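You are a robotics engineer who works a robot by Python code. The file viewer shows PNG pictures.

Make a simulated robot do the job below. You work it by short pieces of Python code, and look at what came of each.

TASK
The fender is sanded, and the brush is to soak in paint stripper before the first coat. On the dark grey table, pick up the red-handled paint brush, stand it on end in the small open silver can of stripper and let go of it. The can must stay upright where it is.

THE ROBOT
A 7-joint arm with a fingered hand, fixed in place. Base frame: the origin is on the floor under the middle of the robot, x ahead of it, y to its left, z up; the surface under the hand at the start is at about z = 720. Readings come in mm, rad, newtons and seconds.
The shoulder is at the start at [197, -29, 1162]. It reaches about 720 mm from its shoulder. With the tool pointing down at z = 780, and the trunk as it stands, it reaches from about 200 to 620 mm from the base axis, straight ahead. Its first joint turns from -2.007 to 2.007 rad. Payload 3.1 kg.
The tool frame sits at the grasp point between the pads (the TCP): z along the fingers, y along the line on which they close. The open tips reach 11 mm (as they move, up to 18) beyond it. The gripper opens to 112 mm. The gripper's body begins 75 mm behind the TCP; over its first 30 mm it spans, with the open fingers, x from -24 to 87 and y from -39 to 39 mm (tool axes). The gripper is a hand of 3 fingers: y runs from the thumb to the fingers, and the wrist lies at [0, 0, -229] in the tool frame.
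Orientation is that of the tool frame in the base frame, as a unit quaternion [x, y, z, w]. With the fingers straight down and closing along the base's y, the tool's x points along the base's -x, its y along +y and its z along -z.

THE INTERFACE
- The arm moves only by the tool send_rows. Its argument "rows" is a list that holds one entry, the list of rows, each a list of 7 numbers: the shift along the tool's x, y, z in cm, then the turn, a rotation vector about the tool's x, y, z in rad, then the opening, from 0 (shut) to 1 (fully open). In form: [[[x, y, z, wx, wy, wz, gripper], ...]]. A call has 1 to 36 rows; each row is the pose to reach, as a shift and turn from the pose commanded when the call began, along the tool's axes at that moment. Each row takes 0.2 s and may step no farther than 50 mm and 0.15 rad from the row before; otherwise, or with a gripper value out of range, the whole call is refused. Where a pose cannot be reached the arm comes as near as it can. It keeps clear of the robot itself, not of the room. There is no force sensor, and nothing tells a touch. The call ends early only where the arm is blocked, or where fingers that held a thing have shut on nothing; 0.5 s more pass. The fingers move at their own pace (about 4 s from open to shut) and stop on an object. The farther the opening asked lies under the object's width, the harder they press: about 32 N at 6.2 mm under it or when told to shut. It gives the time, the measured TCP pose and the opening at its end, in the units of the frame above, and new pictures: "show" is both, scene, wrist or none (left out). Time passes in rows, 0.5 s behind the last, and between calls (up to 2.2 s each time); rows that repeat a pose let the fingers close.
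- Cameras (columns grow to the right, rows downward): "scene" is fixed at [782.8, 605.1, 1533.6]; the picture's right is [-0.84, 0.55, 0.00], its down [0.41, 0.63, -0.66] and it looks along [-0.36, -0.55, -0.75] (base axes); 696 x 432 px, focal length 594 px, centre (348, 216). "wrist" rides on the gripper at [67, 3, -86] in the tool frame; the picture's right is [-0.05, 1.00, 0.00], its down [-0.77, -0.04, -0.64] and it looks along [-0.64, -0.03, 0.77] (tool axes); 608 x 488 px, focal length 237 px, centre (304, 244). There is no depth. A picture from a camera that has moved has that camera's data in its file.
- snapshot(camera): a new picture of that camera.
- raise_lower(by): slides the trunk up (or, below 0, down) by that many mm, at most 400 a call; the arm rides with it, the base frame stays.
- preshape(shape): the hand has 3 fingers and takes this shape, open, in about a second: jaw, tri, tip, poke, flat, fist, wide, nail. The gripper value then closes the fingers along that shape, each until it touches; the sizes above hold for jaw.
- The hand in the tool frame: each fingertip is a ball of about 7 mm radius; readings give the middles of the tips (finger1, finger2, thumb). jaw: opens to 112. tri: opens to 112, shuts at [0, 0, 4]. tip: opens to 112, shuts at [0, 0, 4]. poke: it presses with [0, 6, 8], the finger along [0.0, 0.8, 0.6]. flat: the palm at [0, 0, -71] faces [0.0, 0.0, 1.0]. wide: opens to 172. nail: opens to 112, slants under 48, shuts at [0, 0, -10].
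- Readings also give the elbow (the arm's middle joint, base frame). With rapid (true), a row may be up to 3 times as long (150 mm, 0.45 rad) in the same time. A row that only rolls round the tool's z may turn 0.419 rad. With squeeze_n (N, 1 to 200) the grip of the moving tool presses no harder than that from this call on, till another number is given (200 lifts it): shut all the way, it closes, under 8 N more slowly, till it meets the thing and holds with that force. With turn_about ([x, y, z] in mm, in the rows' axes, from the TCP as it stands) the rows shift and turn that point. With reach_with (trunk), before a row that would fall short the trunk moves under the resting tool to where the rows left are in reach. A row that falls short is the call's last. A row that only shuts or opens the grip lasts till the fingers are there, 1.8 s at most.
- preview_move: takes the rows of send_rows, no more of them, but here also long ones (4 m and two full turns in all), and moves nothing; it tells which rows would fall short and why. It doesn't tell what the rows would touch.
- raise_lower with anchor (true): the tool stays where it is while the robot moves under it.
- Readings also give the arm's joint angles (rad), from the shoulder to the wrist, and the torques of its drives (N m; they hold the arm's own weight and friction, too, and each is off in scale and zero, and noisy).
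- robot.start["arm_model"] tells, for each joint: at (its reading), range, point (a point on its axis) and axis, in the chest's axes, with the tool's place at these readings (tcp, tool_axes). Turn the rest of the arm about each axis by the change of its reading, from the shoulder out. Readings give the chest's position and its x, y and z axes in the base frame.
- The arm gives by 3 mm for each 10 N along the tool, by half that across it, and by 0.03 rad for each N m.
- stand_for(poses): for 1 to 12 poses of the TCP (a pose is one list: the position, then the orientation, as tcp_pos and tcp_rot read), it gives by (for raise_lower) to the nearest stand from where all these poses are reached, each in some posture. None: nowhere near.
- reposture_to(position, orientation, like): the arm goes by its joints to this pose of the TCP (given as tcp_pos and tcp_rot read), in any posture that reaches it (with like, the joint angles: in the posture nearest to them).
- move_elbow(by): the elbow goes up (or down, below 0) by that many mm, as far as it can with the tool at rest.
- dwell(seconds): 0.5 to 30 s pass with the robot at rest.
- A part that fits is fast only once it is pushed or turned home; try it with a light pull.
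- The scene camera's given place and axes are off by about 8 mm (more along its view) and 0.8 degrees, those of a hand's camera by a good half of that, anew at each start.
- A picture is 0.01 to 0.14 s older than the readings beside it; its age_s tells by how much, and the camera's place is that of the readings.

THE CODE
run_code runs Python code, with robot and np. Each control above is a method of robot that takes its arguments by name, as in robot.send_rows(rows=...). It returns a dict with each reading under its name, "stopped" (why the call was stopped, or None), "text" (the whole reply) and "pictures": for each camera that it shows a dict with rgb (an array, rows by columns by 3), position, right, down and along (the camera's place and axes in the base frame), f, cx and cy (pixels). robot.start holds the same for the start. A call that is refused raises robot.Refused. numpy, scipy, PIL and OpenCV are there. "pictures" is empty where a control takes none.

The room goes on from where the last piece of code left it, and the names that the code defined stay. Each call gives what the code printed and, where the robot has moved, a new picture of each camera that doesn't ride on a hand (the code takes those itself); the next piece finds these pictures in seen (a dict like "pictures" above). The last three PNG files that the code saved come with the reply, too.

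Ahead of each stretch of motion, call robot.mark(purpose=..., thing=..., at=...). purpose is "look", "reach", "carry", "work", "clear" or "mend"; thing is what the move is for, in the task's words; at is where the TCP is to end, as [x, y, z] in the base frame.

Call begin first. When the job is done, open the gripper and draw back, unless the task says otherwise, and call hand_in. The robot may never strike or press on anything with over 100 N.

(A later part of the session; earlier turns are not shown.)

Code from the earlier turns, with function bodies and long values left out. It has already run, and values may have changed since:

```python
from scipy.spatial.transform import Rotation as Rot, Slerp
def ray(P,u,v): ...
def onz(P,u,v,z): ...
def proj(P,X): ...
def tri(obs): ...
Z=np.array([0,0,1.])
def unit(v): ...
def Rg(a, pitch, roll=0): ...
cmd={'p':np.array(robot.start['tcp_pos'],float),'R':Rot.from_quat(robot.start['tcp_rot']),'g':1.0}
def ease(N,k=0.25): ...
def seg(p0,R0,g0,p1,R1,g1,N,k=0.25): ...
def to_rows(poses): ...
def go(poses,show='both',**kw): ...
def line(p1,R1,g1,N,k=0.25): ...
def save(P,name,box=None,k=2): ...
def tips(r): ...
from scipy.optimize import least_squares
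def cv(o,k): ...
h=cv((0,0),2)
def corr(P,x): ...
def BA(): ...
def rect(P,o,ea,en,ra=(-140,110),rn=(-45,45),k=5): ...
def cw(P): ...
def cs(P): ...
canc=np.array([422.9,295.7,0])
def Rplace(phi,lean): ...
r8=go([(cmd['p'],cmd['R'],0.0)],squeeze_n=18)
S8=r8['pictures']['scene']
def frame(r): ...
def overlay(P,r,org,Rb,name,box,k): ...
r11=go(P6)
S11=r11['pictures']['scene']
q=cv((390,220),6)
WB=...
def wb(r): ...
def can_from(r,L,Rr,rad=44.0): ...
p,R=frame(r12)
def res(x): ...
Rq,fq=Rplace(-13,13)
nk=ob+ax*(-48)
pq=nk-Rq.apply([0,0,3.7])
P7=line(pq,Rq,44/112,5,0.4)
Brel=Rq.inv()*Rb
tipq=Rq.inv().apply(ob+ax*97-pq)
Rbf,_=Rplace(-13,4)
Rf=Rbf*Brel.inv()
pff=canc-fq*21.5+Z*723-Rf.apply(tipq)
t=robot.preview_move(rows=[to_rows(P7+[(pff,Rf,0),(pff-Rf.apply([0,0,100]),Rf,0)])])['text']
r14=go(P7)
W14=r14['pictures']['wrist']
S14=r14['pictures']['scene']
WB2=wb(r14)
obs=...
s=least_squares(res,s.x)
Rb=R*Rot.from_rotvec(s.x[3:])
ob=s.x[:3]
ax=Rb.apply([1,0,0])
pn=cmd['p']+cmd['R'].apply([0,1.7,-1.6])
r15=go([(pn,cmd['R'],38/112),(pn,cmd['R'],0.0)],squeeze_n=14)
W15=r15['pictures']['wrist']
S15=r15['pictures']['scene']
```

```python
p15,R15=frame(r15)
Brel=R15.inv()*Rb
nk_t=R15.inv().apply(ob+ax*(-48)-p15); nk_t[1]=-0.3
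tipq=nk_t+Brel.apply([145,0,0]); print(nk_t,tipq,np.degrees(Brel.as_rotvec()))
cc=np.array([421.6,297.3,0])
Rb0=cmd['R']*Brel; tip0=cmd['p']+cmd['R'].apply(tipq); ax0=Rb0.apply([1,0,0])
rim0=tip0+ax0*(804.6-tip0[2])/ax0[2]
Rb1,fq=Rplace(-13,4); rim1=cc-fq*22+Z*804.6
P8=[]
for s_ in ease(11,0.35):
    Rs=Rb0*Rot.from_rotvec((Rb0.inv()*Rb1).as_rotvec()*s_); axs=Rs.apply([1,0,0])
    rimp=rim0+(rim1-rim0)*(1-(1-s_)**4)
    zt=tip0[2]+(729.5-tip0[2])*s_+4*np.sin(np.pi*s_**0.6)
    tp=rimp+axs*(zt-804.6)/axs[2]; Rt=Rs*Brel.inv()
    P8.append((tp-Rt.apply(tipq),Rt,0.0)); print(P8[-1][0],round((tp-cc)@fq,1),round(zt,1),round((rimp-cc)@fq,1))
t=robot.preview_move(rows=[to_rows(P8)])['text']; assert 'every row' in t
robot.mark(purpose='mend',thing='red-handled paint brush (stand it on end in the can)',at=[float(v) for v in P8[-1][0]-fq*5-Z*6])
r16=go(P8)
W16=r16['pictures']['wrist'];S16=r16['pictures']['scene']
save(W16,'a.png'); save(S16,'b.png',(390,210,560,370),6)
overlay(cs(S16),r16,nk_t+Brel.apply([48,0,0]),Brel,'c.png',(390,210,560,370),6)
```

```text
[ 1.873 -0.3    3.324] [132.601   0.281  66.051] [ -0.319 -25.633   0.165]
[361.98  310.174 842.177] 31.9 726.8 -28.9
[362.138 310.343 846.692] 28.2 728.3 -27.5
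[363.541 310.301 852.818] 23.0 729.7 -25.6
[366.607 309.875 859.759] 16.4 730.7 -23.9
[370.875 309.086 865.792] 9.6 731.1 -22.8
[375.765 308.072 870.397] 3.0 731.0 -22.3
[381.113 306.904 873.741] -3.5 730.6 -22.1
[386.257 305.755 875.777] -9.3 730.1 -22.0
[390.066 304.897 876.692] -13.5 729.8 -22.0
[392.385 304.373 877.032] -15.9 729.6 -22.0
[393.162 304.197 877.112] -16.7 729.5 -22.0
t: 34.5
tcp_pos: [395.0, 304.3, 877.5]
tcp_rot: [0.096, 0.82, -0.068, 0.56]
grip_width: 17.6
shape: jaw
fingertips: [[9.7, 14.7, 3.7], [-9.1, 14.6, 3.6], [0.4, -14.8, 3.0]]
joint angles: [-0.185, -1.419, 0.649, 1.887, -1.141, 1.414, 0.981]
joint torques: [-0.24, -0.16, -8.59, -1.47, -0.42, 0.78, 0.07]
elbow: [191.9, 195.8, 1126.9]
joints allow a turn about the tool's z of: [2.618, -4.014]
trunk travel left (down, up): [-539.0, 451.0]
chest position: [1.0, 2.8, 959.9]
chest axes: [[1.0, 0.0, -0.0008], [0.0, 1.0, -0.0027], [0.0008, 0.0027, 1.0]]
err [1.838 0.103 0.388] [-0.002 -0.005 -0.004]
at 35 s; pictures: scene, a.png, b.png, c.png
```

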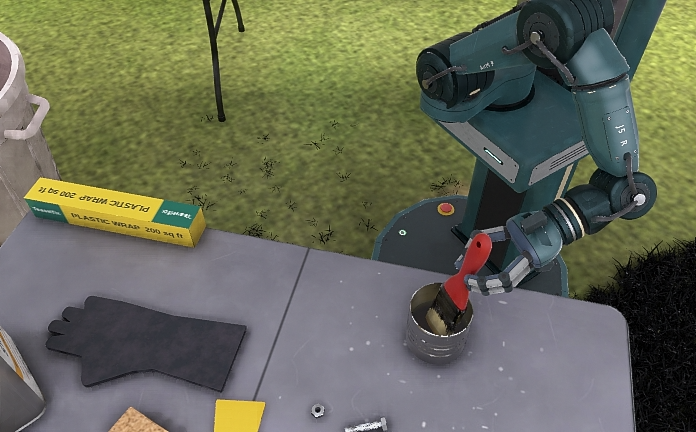

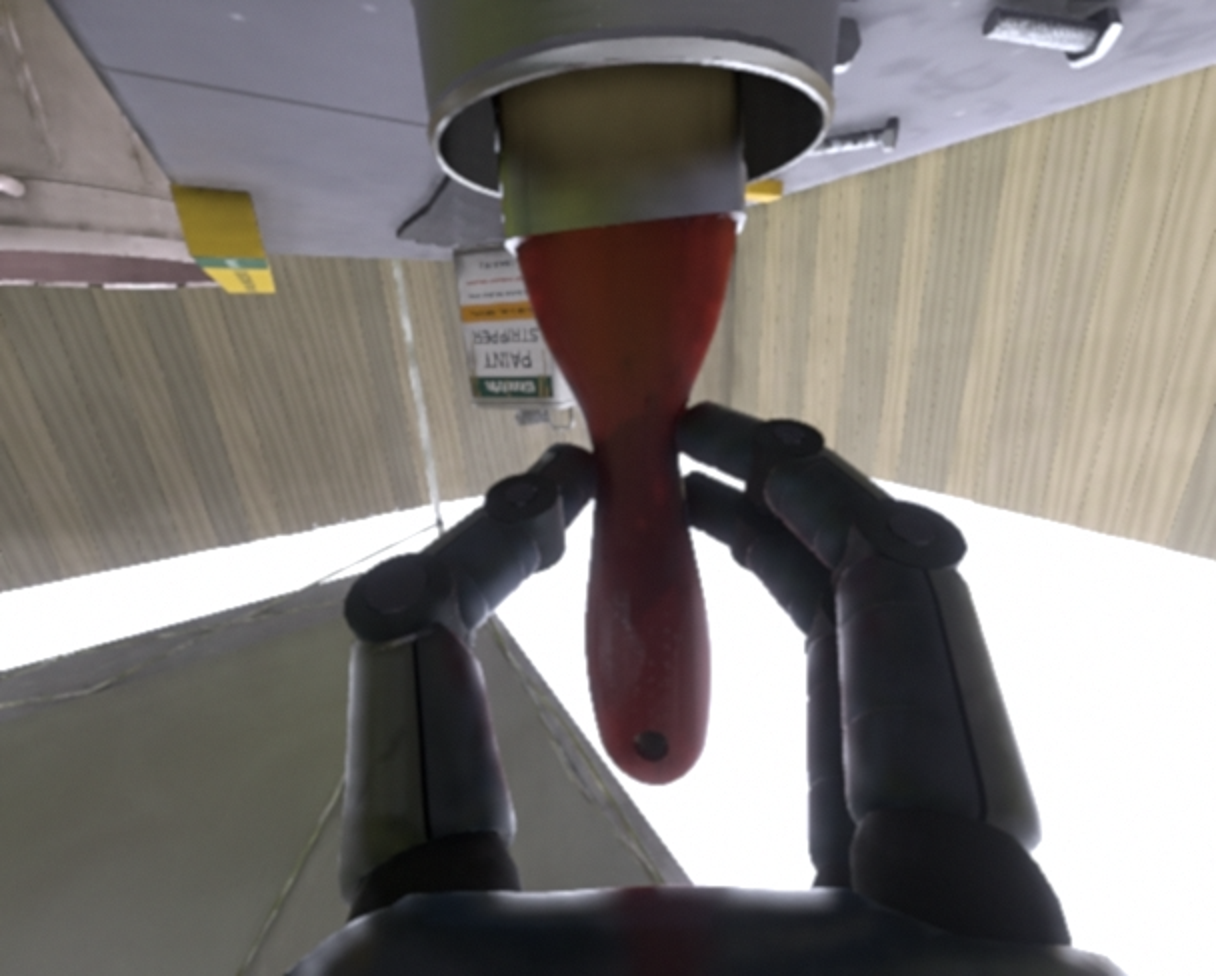

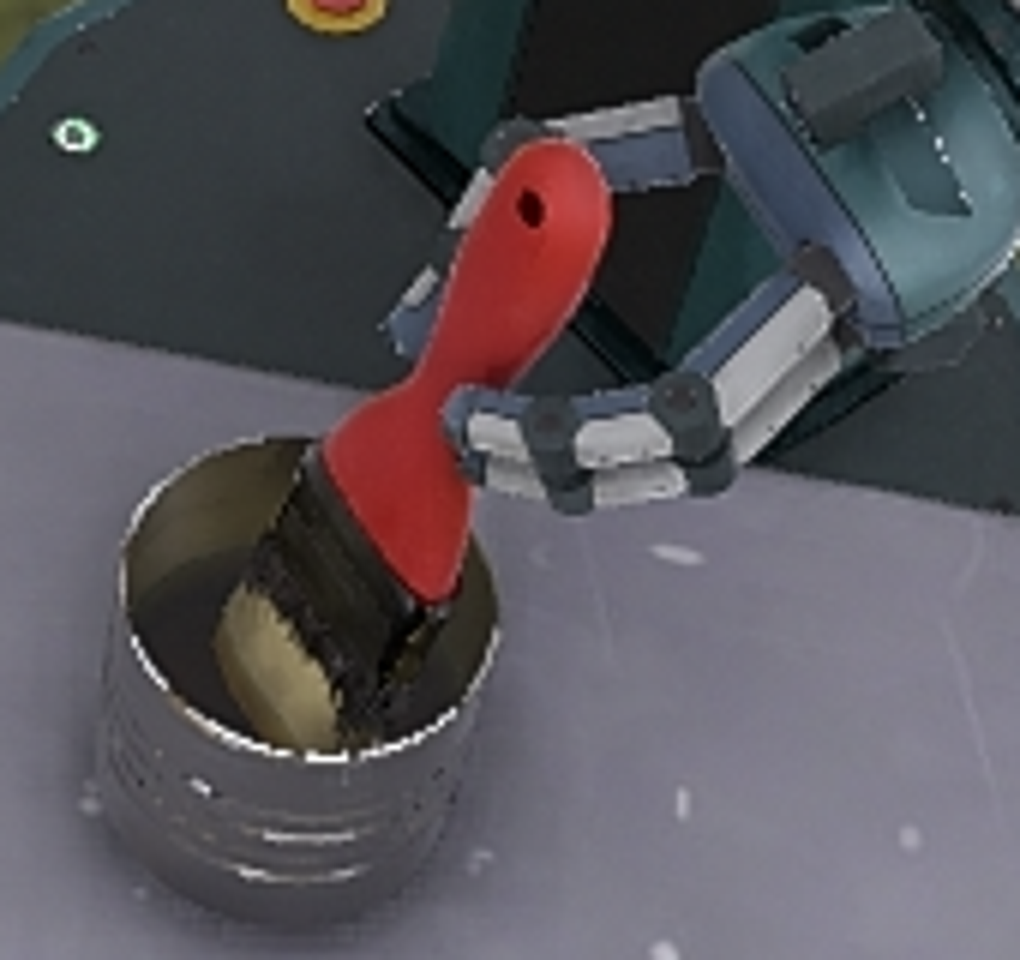

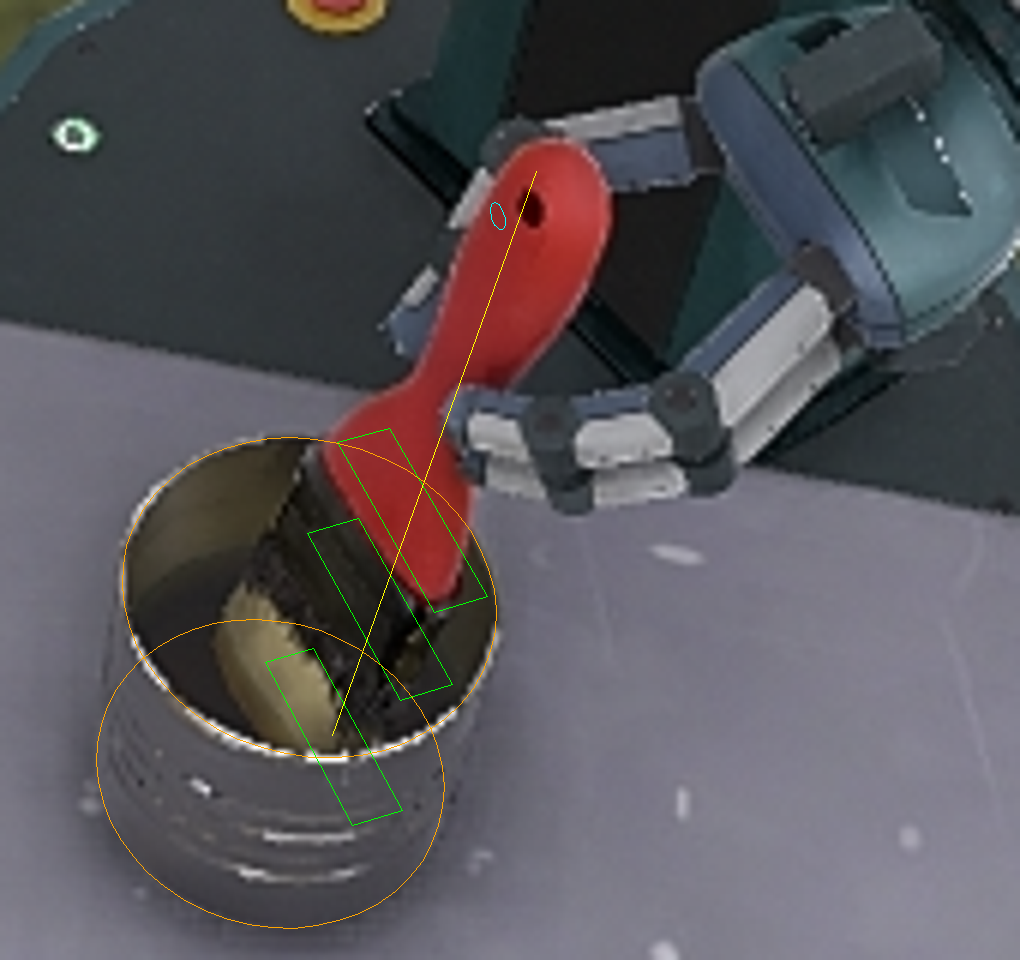

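```python
W17=robot.snapshot(camera='wrist')['pictures']['wrist'];S17=robot.snapshot(camera='scene')['pictures']['scene']
save(W17,'a.png',(200,0,440,160),5); save(W17,'b.png',(250,190,400,400),5); save(S17,'c.png',(390,210,560,370),6)
```

```text
at 35 s; pictures: a.png, b.png, c.png
```

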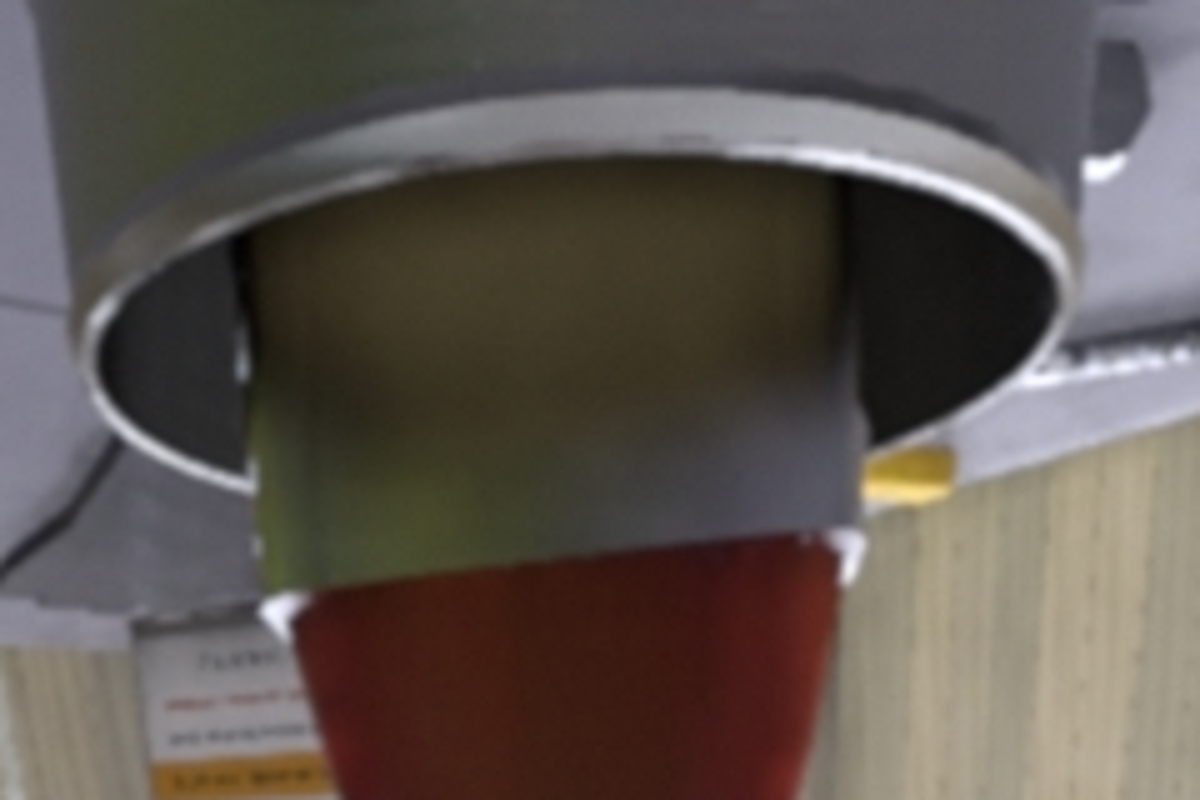

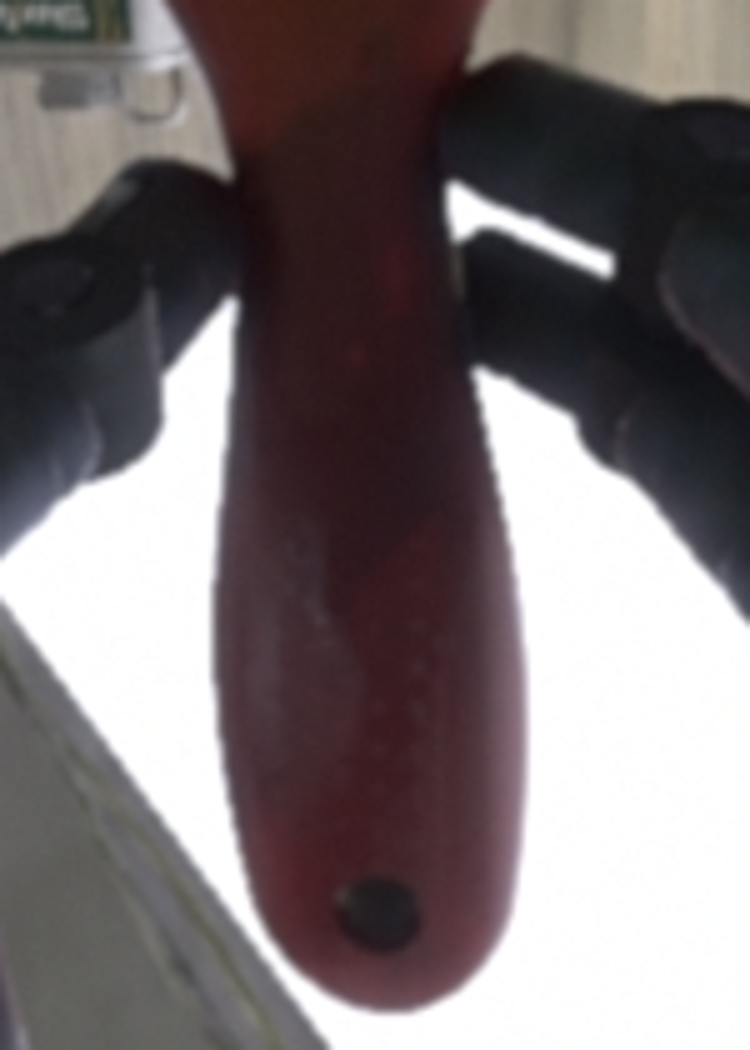

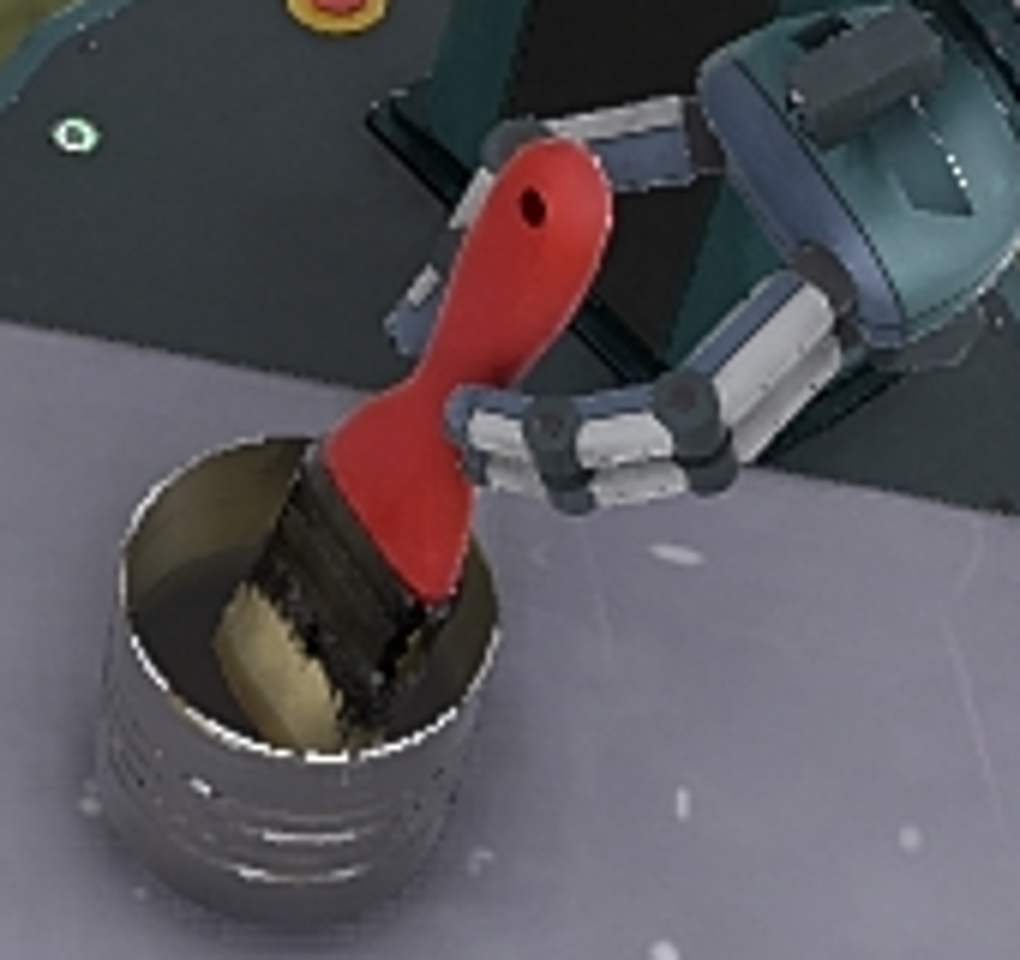

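```python
def pl(P,A,B,uv):
    a_,b_=proj(P,A),proj(P,B); d=unit(b_-a_); e=np.array(uv)-a_; return e[0]*d[1]-e[1]*d[0]
HS=-115.7;HT=6.2;FW=25.3;FT=7.3
def fitbrush(r,Sx,wh,wtop,wL,wR,wneck,wwide,sh,stop,R0):
    Wc=wb(r);Sc=cs(Sx);p,R=frame(r)
    def res(x):
        Rb=R0*Rot.from_rotvec(x[3:]);B=lambda *v:x[:3]+Rb.apply(v)
        o=list((proj(Wc,B(HS,0,-HT))-wh)/.5)+list((proj(Sc,B(HS,0,HT))-sh)/.8)
        o+=[pl(Wc,B(0,-20,-FT),B(0,20,-FT),u)/.5 for u in wtop]
        o+=[pl(Wc,B(0,-FW,-3),B(30,-FW,-3),u)/.7 for u in wL]+[pl(Wc,B(0,FW,-3),B(30,FW,-3),u)/.7 for u in wR]
        o+=[pl(Wc,B(-44,sg*9.85,0),B(-52,sg*9.85,0),u) for sg,u in zip((-1,1),wneck)]+[pl(Wc,B(-88,sg*15.6,0),B(-98,sg*15.6,0),u) for sg,u in zip((-1,1),wwide)]
        o+=[pl(Sc,B(0,-20,FT-.7),B(0,20,FT-.7),u)/.8 for u in stop]
        return np.array(o)
    s=least_squares(res,np.r_[p+R0.apply([48,0,0]),0,0,0]); Rb=R0*Rot.from_rotvec(s.x[3:])
    print('res',s.fun.round(1),'sd',np.sqrt(np.diag(np.linalg.inv(s.jac.T@s.jac))))
    return s.x[:3],Rb
q8=cv((160,220),7)
o8,R8=fitbrush(r8,S8,h(634,650),[h(520,254),h(750,244)],[h(470,230),h(435,50)],[h(791,220),h(823,50)],[h(592,460),h(677,460)],[h(582,590),h(688,590)],q8(200,447),[q8(704,400),q8(688,525)],frame(r8)[1])
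print(o8,R8.as_matrix())
qa=cv((200,0),5);qb=cv((250,190),5);qc=cv((390,210),6)
p16,R16=frame(r16)
ob,Rb=fitbrush(r16,S17,qb(380,915),[qa(350,586),qa(780,536)],[qa(233,250),qa(259,580)],[qa(853,200),qa(865,520)],[qb(243,220),qb(448,210)],[qb(213,660),qb(527,660)],qc(533,208),[qc(335,482),qc(405,583)],R16*Brel)
ax=Rb.apply([1,0,0]); print(Rb.as_matrix()); gq=np.cross(Z,fq)
Wc=wb(r16)
rp=[qa(*u) for u in [(100,365),(125,305),(190,257),(300,209),(450,172),(620,155),(780,164),(900,185),(1000,228),(1057,290),(1020,365),(950,410),(880,440),(240,476),(180,451),(120,408)]]
def rr(x): return np.array([np.linalg.norm(onz(Wc,*u,x[2])[:2]-x[:2])-x[3] for u in rp]+[(x[3]-43.3)*3])
sr=least_squares(rr,[421,297,804.6,43.3]); print('rim',sr.x,sr.fun.round(1))
c2=np.r_[sr.x[:2],0]
for nm,v in (('tip',ob+ax*97),('rim',ob+ax*(sr.x[2]-ob[2])/ax[2])): print(nm,v,(v-c2)@fq,(v-c2)@gq)
print('lean f,g',np.degrees(np.arcsin([ax@fq,ax@gq])),'roll',np.degrees(np.arcsin(Rb.apply([0,1,0])@fq)))
print('tips in brush frame',Rb.inv().apply(tips(r16)-ob))
```

```text
res [ 0.5  1.1  2.1  5.6  0.5 -0.1  0.8 -0.   0.3 -0.   1.6  1.   1.2  0.9
 -2.1 -1.9] sd [0.128 0.145 0.323 0.029 0.004 0.003]
[604.864  68.582 728.716] [[-0.824  0.566 -0.008]
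 [ 0.566  0.824  0.001]
 [ 0.008 -0.004 -1.   ]]
res [-0.1 -0.   0.1  1.4  0.   0.1 -0.3  0.8  0.4 -0.6  1.3 -0.3  0.6 -0.8
 -0.6  0.2] sd [0.441 0.148 0.129 0.016 0.006 0.002]
[[ 0.165  0.152  0.975]
 [-0.071  0.987 -0.142]
 [-0.984 -0.046  0.174]]
rim [426.521 296.109 804.602  43.286] [ 0.3  0.  -0.4 -0.5 -0.4 -0.2 -0.3  0.1  0.3  1.2  0.7 -0.4 -1.4  0.3
  0.1  0.3 -0. ]
tip [420.767 292.775 730.886] -4.856467338653513 -4.54287051697663
rim [408.401 298.097 804.602] -18.103506180776005 -2.1393620226581764
lean f,g [10.182 -1.838] roll -4.256784772234096
tips in brush frame [[-42.49   15.827  -1.848]
 [-58.561  14.433   7.808]
 [-49.998 -14.144  -0.251]]
at 35 s; pictures: none, as the robot has not moved
```

```python
cc=np.array([423.8,296.0,0])
Rb1,f1=Rplace(-9,4.3); ax1=Rb1.apply([1,0,0])
rim1=cc-f1*27.3+Z*804.6; tip1=rim1+ax1*(723.8-804.6)/ax1[2]
tip0=ob+ax*97; dR=Rb1*Rb.inv()
P9=[]
for s_ in ease(7,0.4):
    Rs=Rot.from_rotvec(dR.as_rotvec()*s_); tp=tip0+(tip1-tip0)*np.array([s_,s_,s_**2.5])
    P9.append((tp+Rs.apply(p16-tip0)+(cmd['p']-p16),Rs*cmd['R'],0.0))
print(tip1,P9[-1][0]-cmd['p'],np.degrees(dR.as_rotvec()))
robot.mark(purpose='mend',thing='red-handled paint brush (stand it on end in the can)',at=[float(v) for v in P9[-1][0]])
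r18=go(P9)
W18=r18['pictures']['wrist'];S18=r18['pictures']['scene']
save(W18,'a.png',(200,0,440,160),5); save(W18,'b.png',(250,190,400,400),5); save(S18,'c.png',(390,210,560,370),6)
```

```text
[402.837 299.32  723.8  ] [-4.358 -2.289 -4.916] [ 3.474  5.241 -0.392]
t: 36.5
tcp_pos: [388.5, 302.0, 872.9]
tcp_rot: [0.111, 0.847, -0.049, 0.518]
grip_width: 17.6
shape: jaw
fingertips: [[9.7, 14.7, 3.7], [-9.1, 14.6, 3.6], [0.4, -14.8, 3.0]]
joint angles: [-0.162, -1.431, 0.592, 1.899, -1.087, 1.337, 0.962]
joint torques: [-0.66, 0.21, -8.4, -1.77, -0.29, 0.6, 0.02]
elbow: [194.4, 181.0, 1138.8]
joints allow a turn about the tool's z of: [2.618, -4.014]
trunk travel left (down, up): [-539.0, 451.0]
chest position: [1.0, 2.8, 959.9]
chest axes: [[1.0, 0.0, -0.0007], [0.0, 1.0, -0.0026], [0.0007, 0.0026, 1.0]]
err [-0.304  0.092  0.705] [-0.003 -0.003 -0.001]
at 37 s; pictures: scene, a.png, b.png, c.png
```

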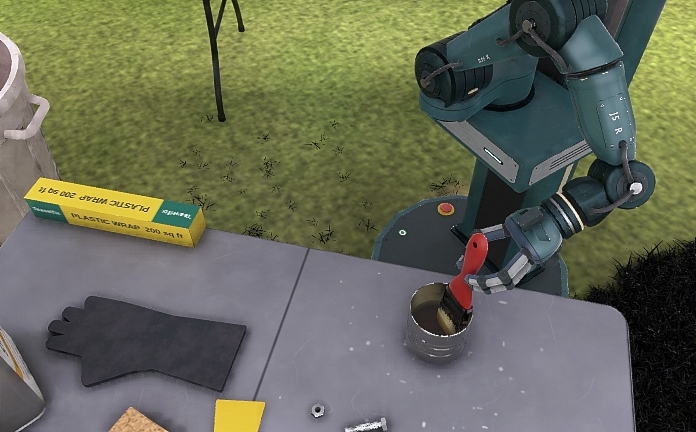

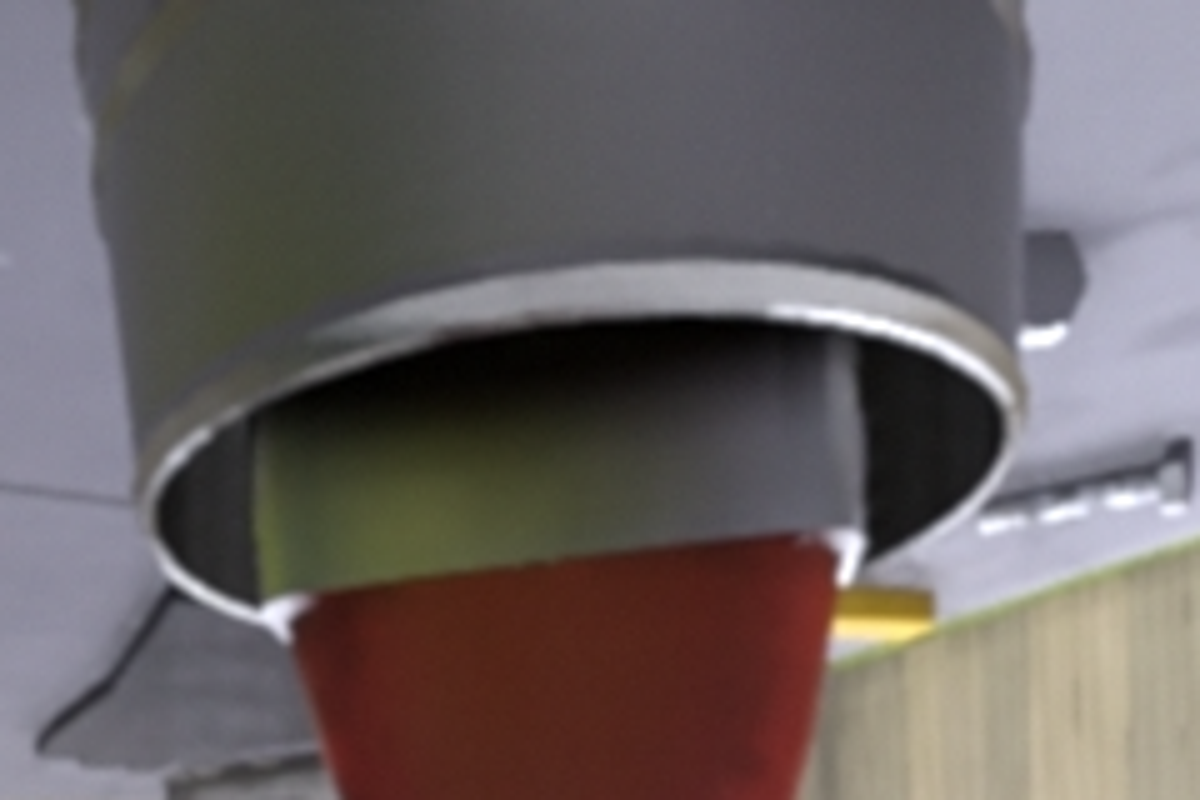

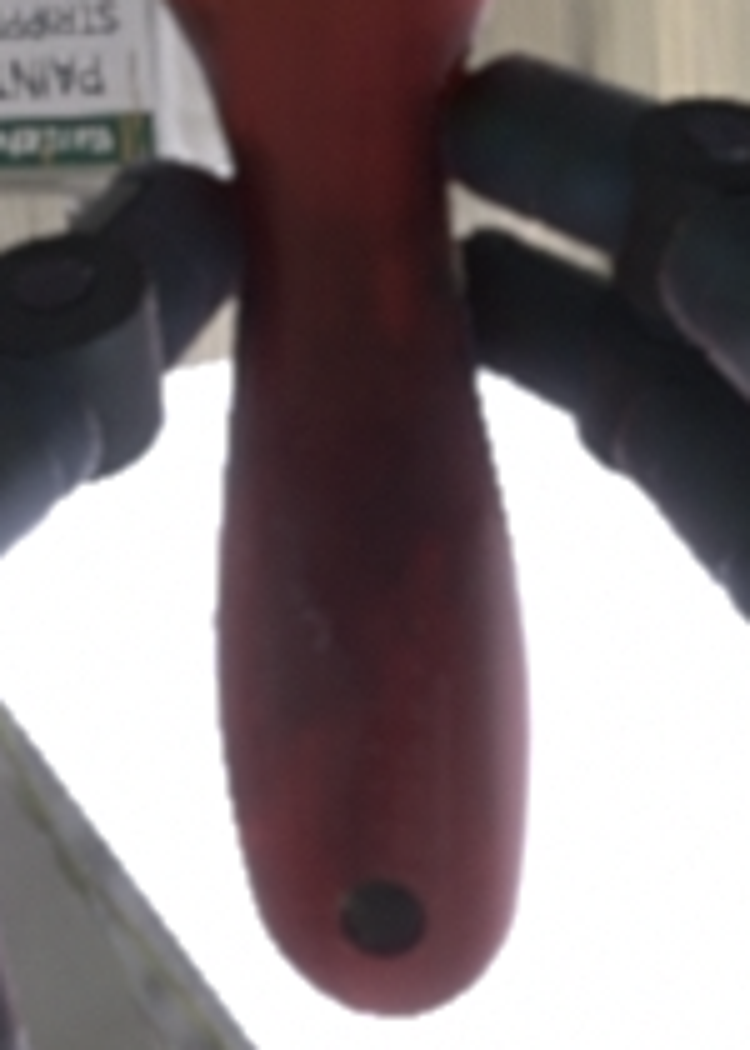

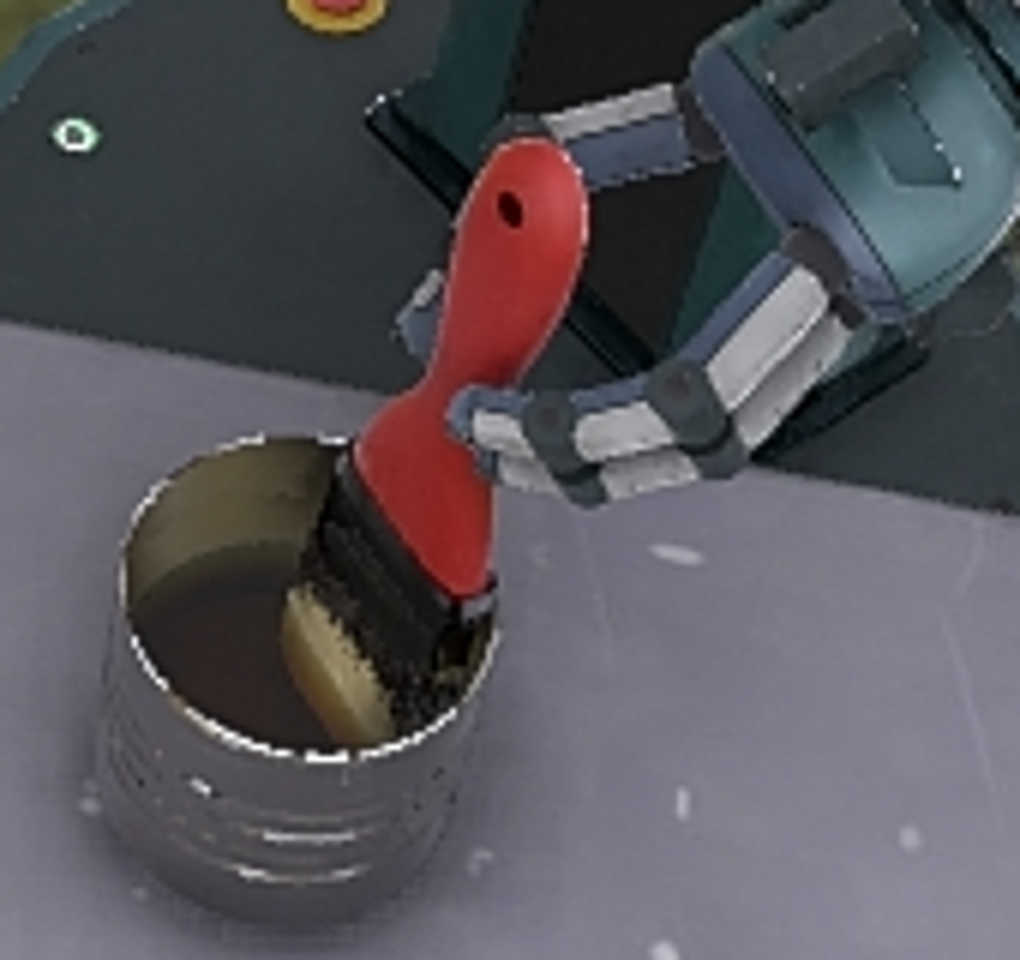

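```python
p18,R18=frame(r18)
ob,Rb=fitbrush(r18,S18,qb(384,918),[qa(350,589),qa(780,535)],[qa(248,450),qa(259,580)],[qa(859,370),qa(865,520)],[qb(244,220),qb(449,210)],[qb(217,660),qb(529,660)],qc(510,209),[qc(366,484),qc(440,583)],Rb1)
ax=Rb.apply([1,0,0]); g1_=np.cross(Z,f1)
Wc=wb(r18)
rp=[qa(*u) for u in [(157,520),(178,475),(240,420),(330,379),(450,345),(600,321),(760,320),(860,336),(950,370),(1003,425),(985,475),(930,527),(875,560),(250,605),(200,581),(168,551)]]
sr=least_squares(rr,[421,297,804.6,43.3]); print('rim',sr.x,sr.fun.round(1))
c2=np.r_[sr.x[:2],0]
for nm,v in (('tip',ob+ax*97),('rim',ob+ax*(sr.x[2]-ob[2])/ax[2])): print(nm,v,(v-c2)@f1,(v-c2)@g1_)
for sg in (-1,1): print('corner radius',np.linalg.norm((v+Rb.apply([0,sg*21.3,-3.3])-c2)[:2])+4)
print('lean f,g',np.degrees(np.arcsin([ax@f1,ax@g1_])),'roll',np.degrees(np.arcsin(Rb.apply([0,1,0])@f1)))
print('first placing:')
ob_,Rb_=fitbrush(r11,S11,h(638,653),[h(520,254),h(750,239)],[h(466,210),h(476,250)],[h(792,190),h(784,232)],[h(592,460),h(677,460)],[h(584,590),h(690,590)],q(577,173),[q(382,440),q(420,550)],frame(r11)[1])
print(ob_+Rb_.apply([97,0,0]),Rb_.as_matrix())
```

```text
res [-0.1 -0.6  0.9 -0.  -0.1  0.2  0.5  0.9 -0.4 -0.8  1.1 -0.5  0.7 -1.2
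 -1.9 -1. ] sd [0.461 0.154 0.155 0.016 0.007 0.002]
rim [424.538 295.781 805.577  43.296] [ 0.6  0.1  0.1 -0.2 -0.4 -0.2 -0.1 -0.1  0.   0.7  0.1 -0.3 -0.  -0.6
 -0.   0.4 -0. ]
tip [400.592 298.775 724.185] -24.12015957782722 -0.7891845961226879
rim [394.601 300.124 805.577] -30.24842854603882 -0.3939721384602311
corner radius 43.760327062027066
corner radius 43.705882285673525
lean f,g [ 4.306 -0.277] roll -0.6526966428081953
first placing:
res [ 0.6 -0.3  0.7  1.7 -0.2  0.3  0.8 -0.4 -0.4  0.3  0.9  0.5  0.9  0.4
 -0.7 -0.1] sd [0.317 0.235 0.205 0.03  0.004 0.003]
[415.742 298.197 722.803] [[ 0.183  0.419  0.889]
 [-0.084  0.908 -0.411]
 [-0.979  0.     0.202]]
at 37 s; pictures: none, as the robot has not moved
```

```python
pn=cmd['p']-Z*1.3+f1*0.2
pb=pn-cmd['R'].apply([0,0,120])
robot.mark(purpose='clear',thing='red-handled paint brush',at=[float(v) for v in pb])
r19=go([(pn,cmd['R'],0.0),(pn,cmd['R'],0.0),(pn,cmd['R'],56/112)])
W19=r19['pictures']['wrist'];S19=r19['pictures']['scene']
save(W19,'a.png'); save(S19,'c.png',(390,210,560,370),6)
```

```text
t: 38.2
tcp_pos: [391.2, 302.5, 869.5]
tcp_rot: [0.113, 0.847, -0.049, 0.518]
grip_width: 54.4
shape: jaw
fingertips: [[10.0, 33.9, 4.4], [-9.5, 34.1, 3.6], [-0.2, -35.2, 2.5]]
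joint angles: [-0.161, -1.429, 0.595, 1.901, -1.091, 1.332, 0.965]
joint torques: [-0.23, -0.11, -8.08, -1.5, -0.29, 0.54, 0.06]
elbow: [196.0, 183.0, 1136.4]
joints allow a turn about the tool's z of: [2.618, -4.014]
trunk travel left (down, up): [-539.0, 451.0]
chest position: [1.0, 2.8, 959.9]
chest axes: [[1.0, 0.0, -0.0007], [0.0, 1.0, -0.0026], [0.0007, 0.0026, 1.0]]
err [ 2.198  0.623 -1.395] [-0.001 -0.003 -0.004]
at 38 s; pictures: scene, a.png, c.png
```

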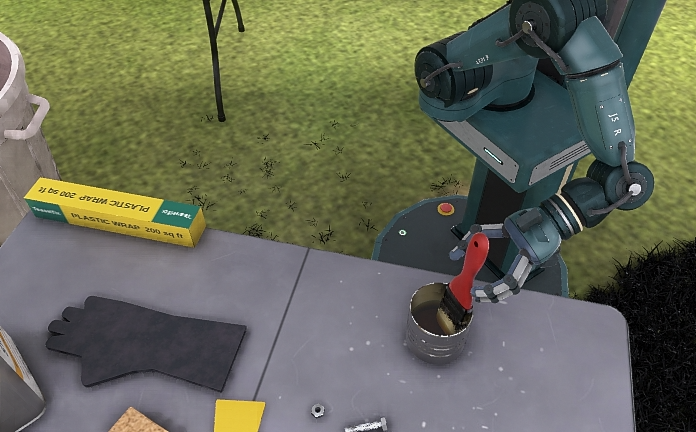

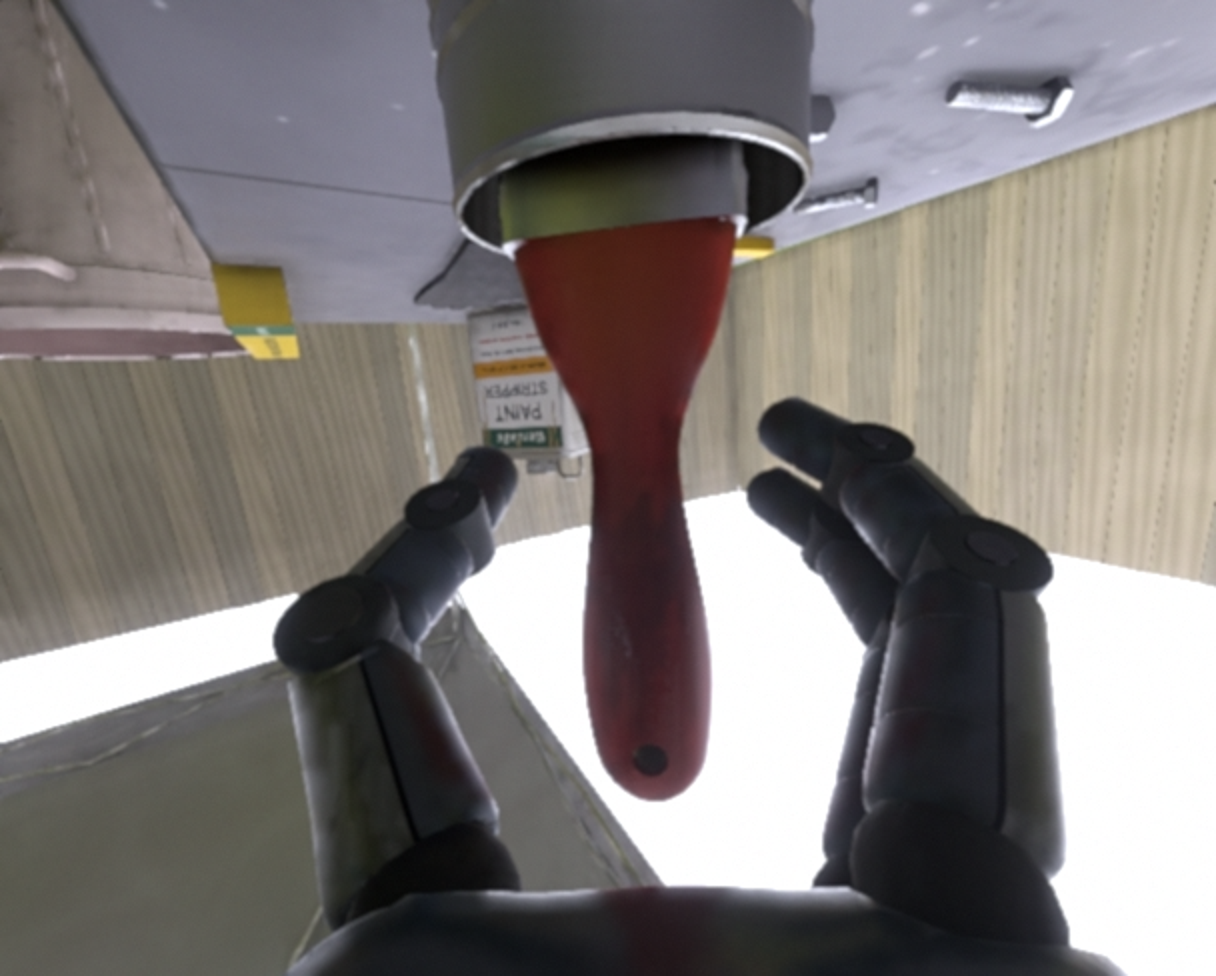

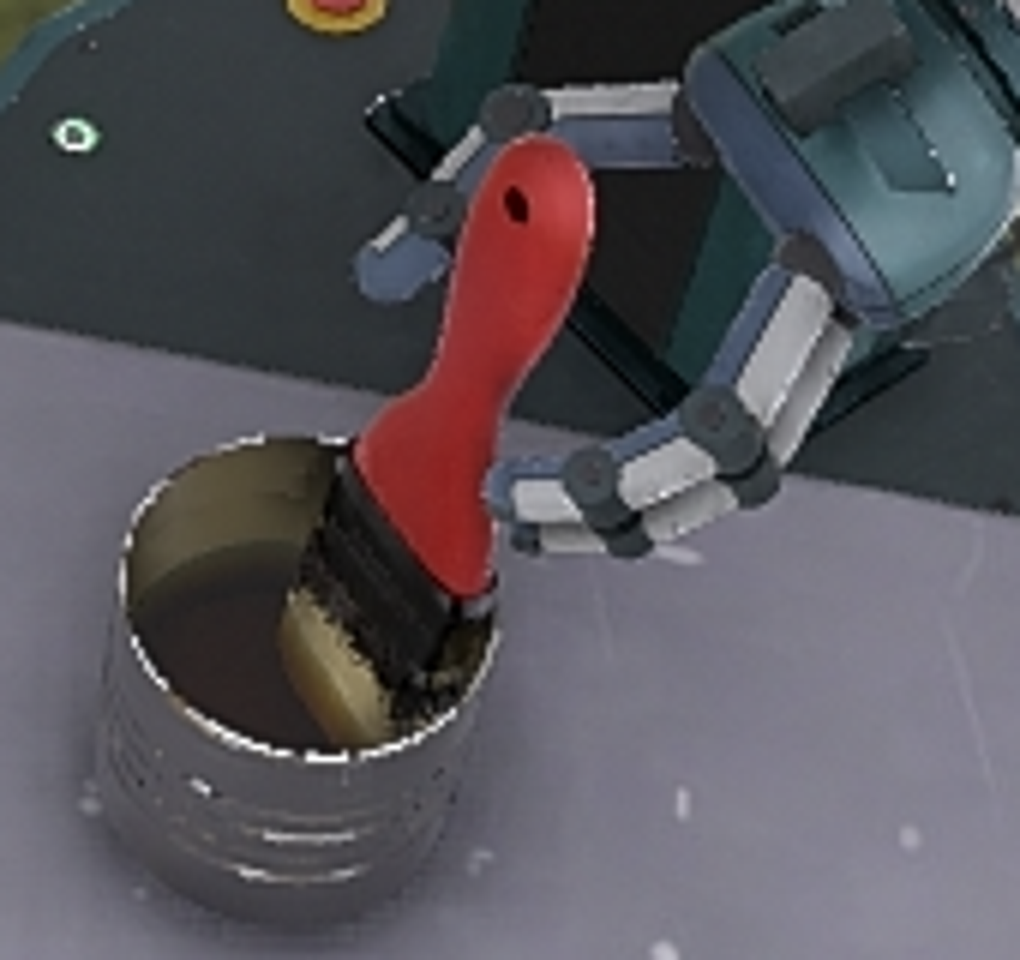

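```python
pb=cmd['p']-cmd['R'].apply([0,0,135])
P10=line(pb,cmd['R'],100/112,9,0.35)
t=robot.preview_move(rows=[to_rows(P10)])['text']; print(t); assert 'every row' in t
robot.mark(purpose='clear',thing='red-handled paint brush',at=[float(v) for v in pb])
r20=go(P10)
W20=r20['pictures']['wrist'];S20=r20['pictures']['scene']
save(W20,'a.png'); save(S20,'c.png',(390,210,560,370),6)
```

```text
every row is in reach
fingertips at the last pose, as now bent (base frame): [[280.0, 363.0, 923.0], [289.0, 360.0, 941.0], [267.0, 294.0, 930.0]]
t: 40.5
tcp_pos: [271.9, 326.6, 932.1]
tcp_rot: [0.111, 0.847, -0.048, 0.518]
grip_width: 99.9
shape: jaw
fingertips: [[10.1, 56.2, 5.0], [-9.5, 57.8, 4.8], [0.4, -57.8, 4.3]]
joint angles: [-0.415, -1.504, 0.471, 1.784, -0.846, 1.655, 0.899]
joint torques: [-0.25, 0.08, -7.24, -1.88, -0.36, 0.53, 0.11]
elbow: [140.3, 185.1, 1155.7]
joints allow a turn about the tool's z of: [2.269, -3.84]
trunk travel left (down, up): [-539.0, 451.0]
chest position: [0.5, 3.0, 959.9]
chest axes: [[1.0, 0.0, -0.0002], [0.0, 1.0, -0.0028], [0.0002, 0.0028, 1.0]]
err [-0.336 -1.711 -1.182] [-0.001 -0.003  0.   ]
at 40 s; pictures: scene, a.png, c.png
```

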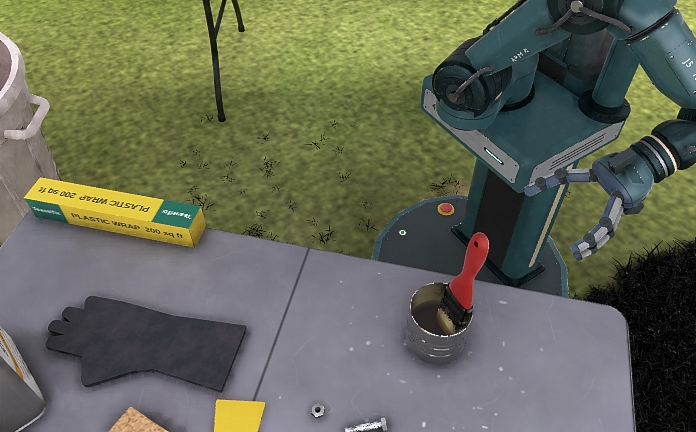

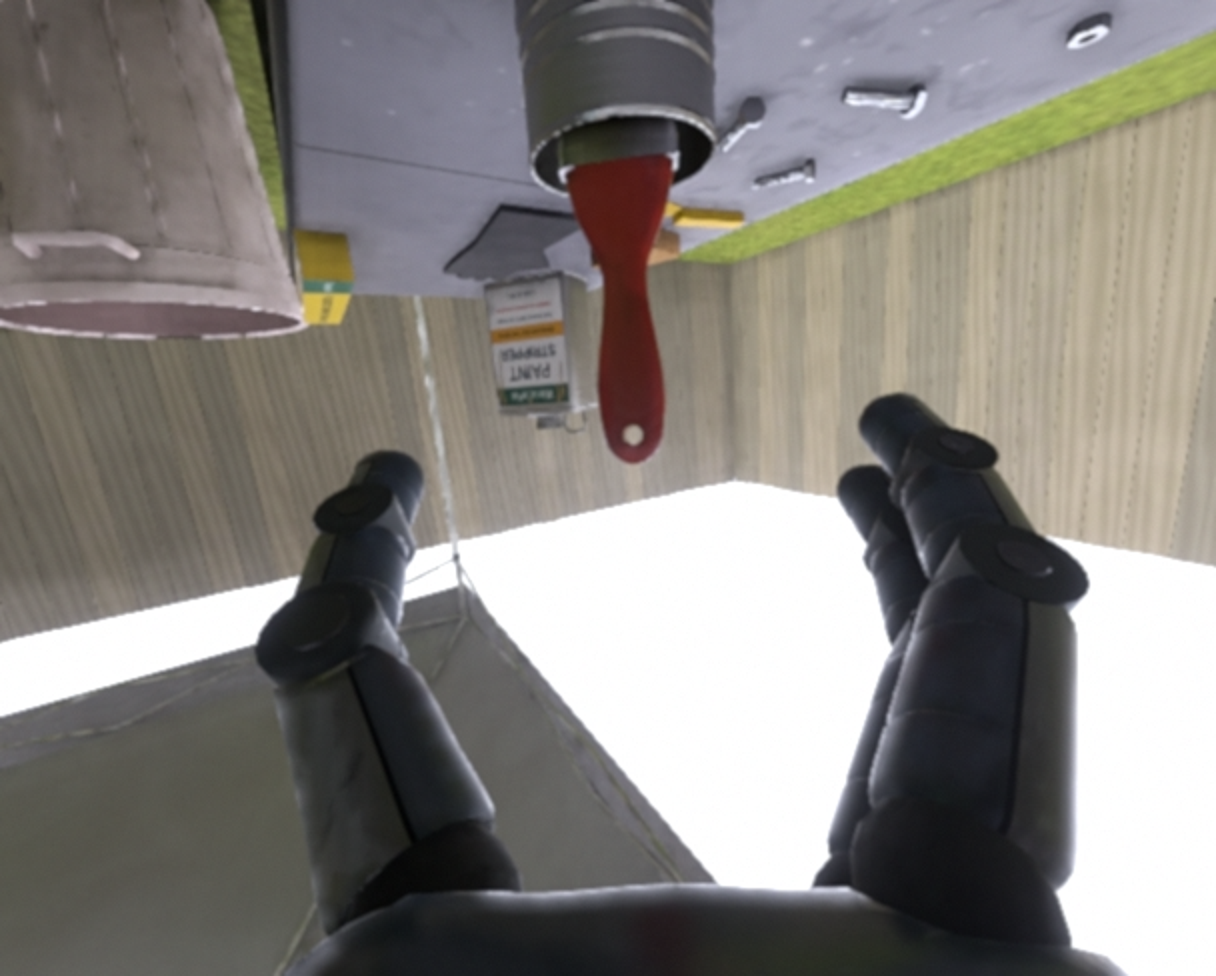

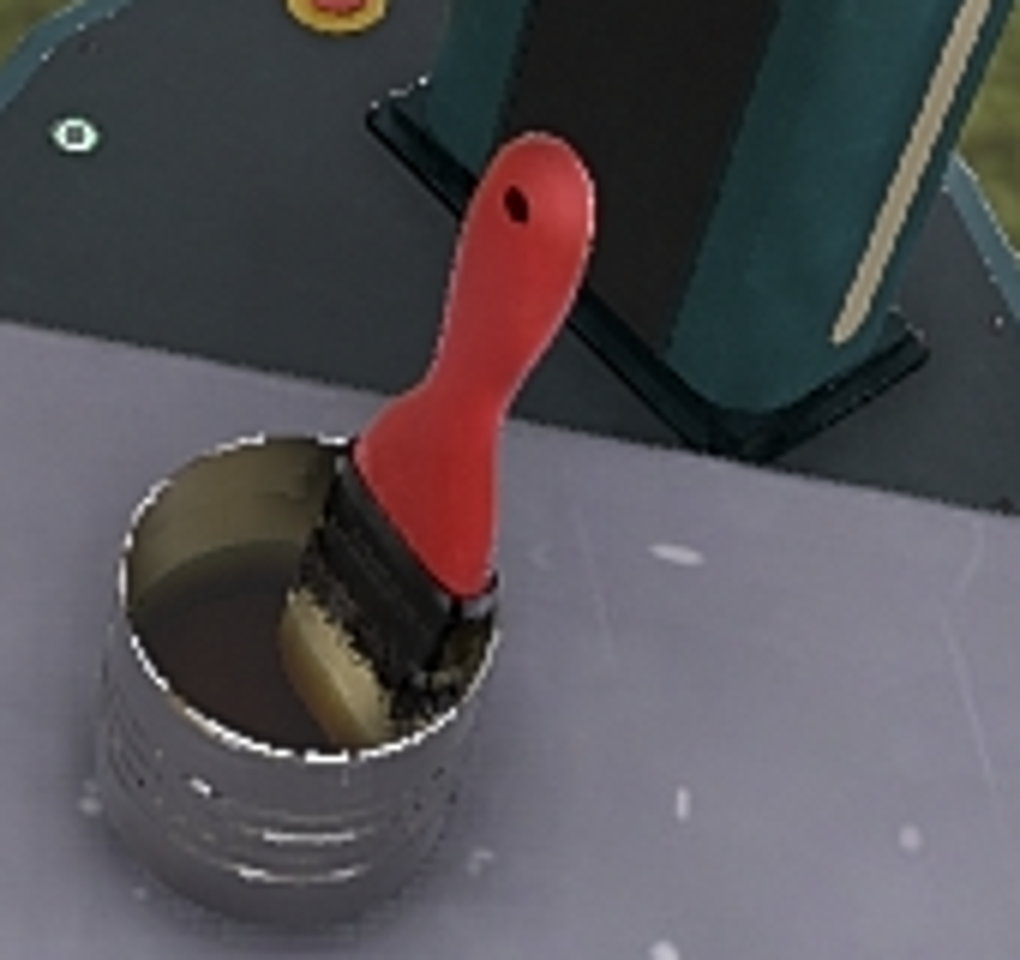

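Request:
hand_in()

```text
Handed in.
```

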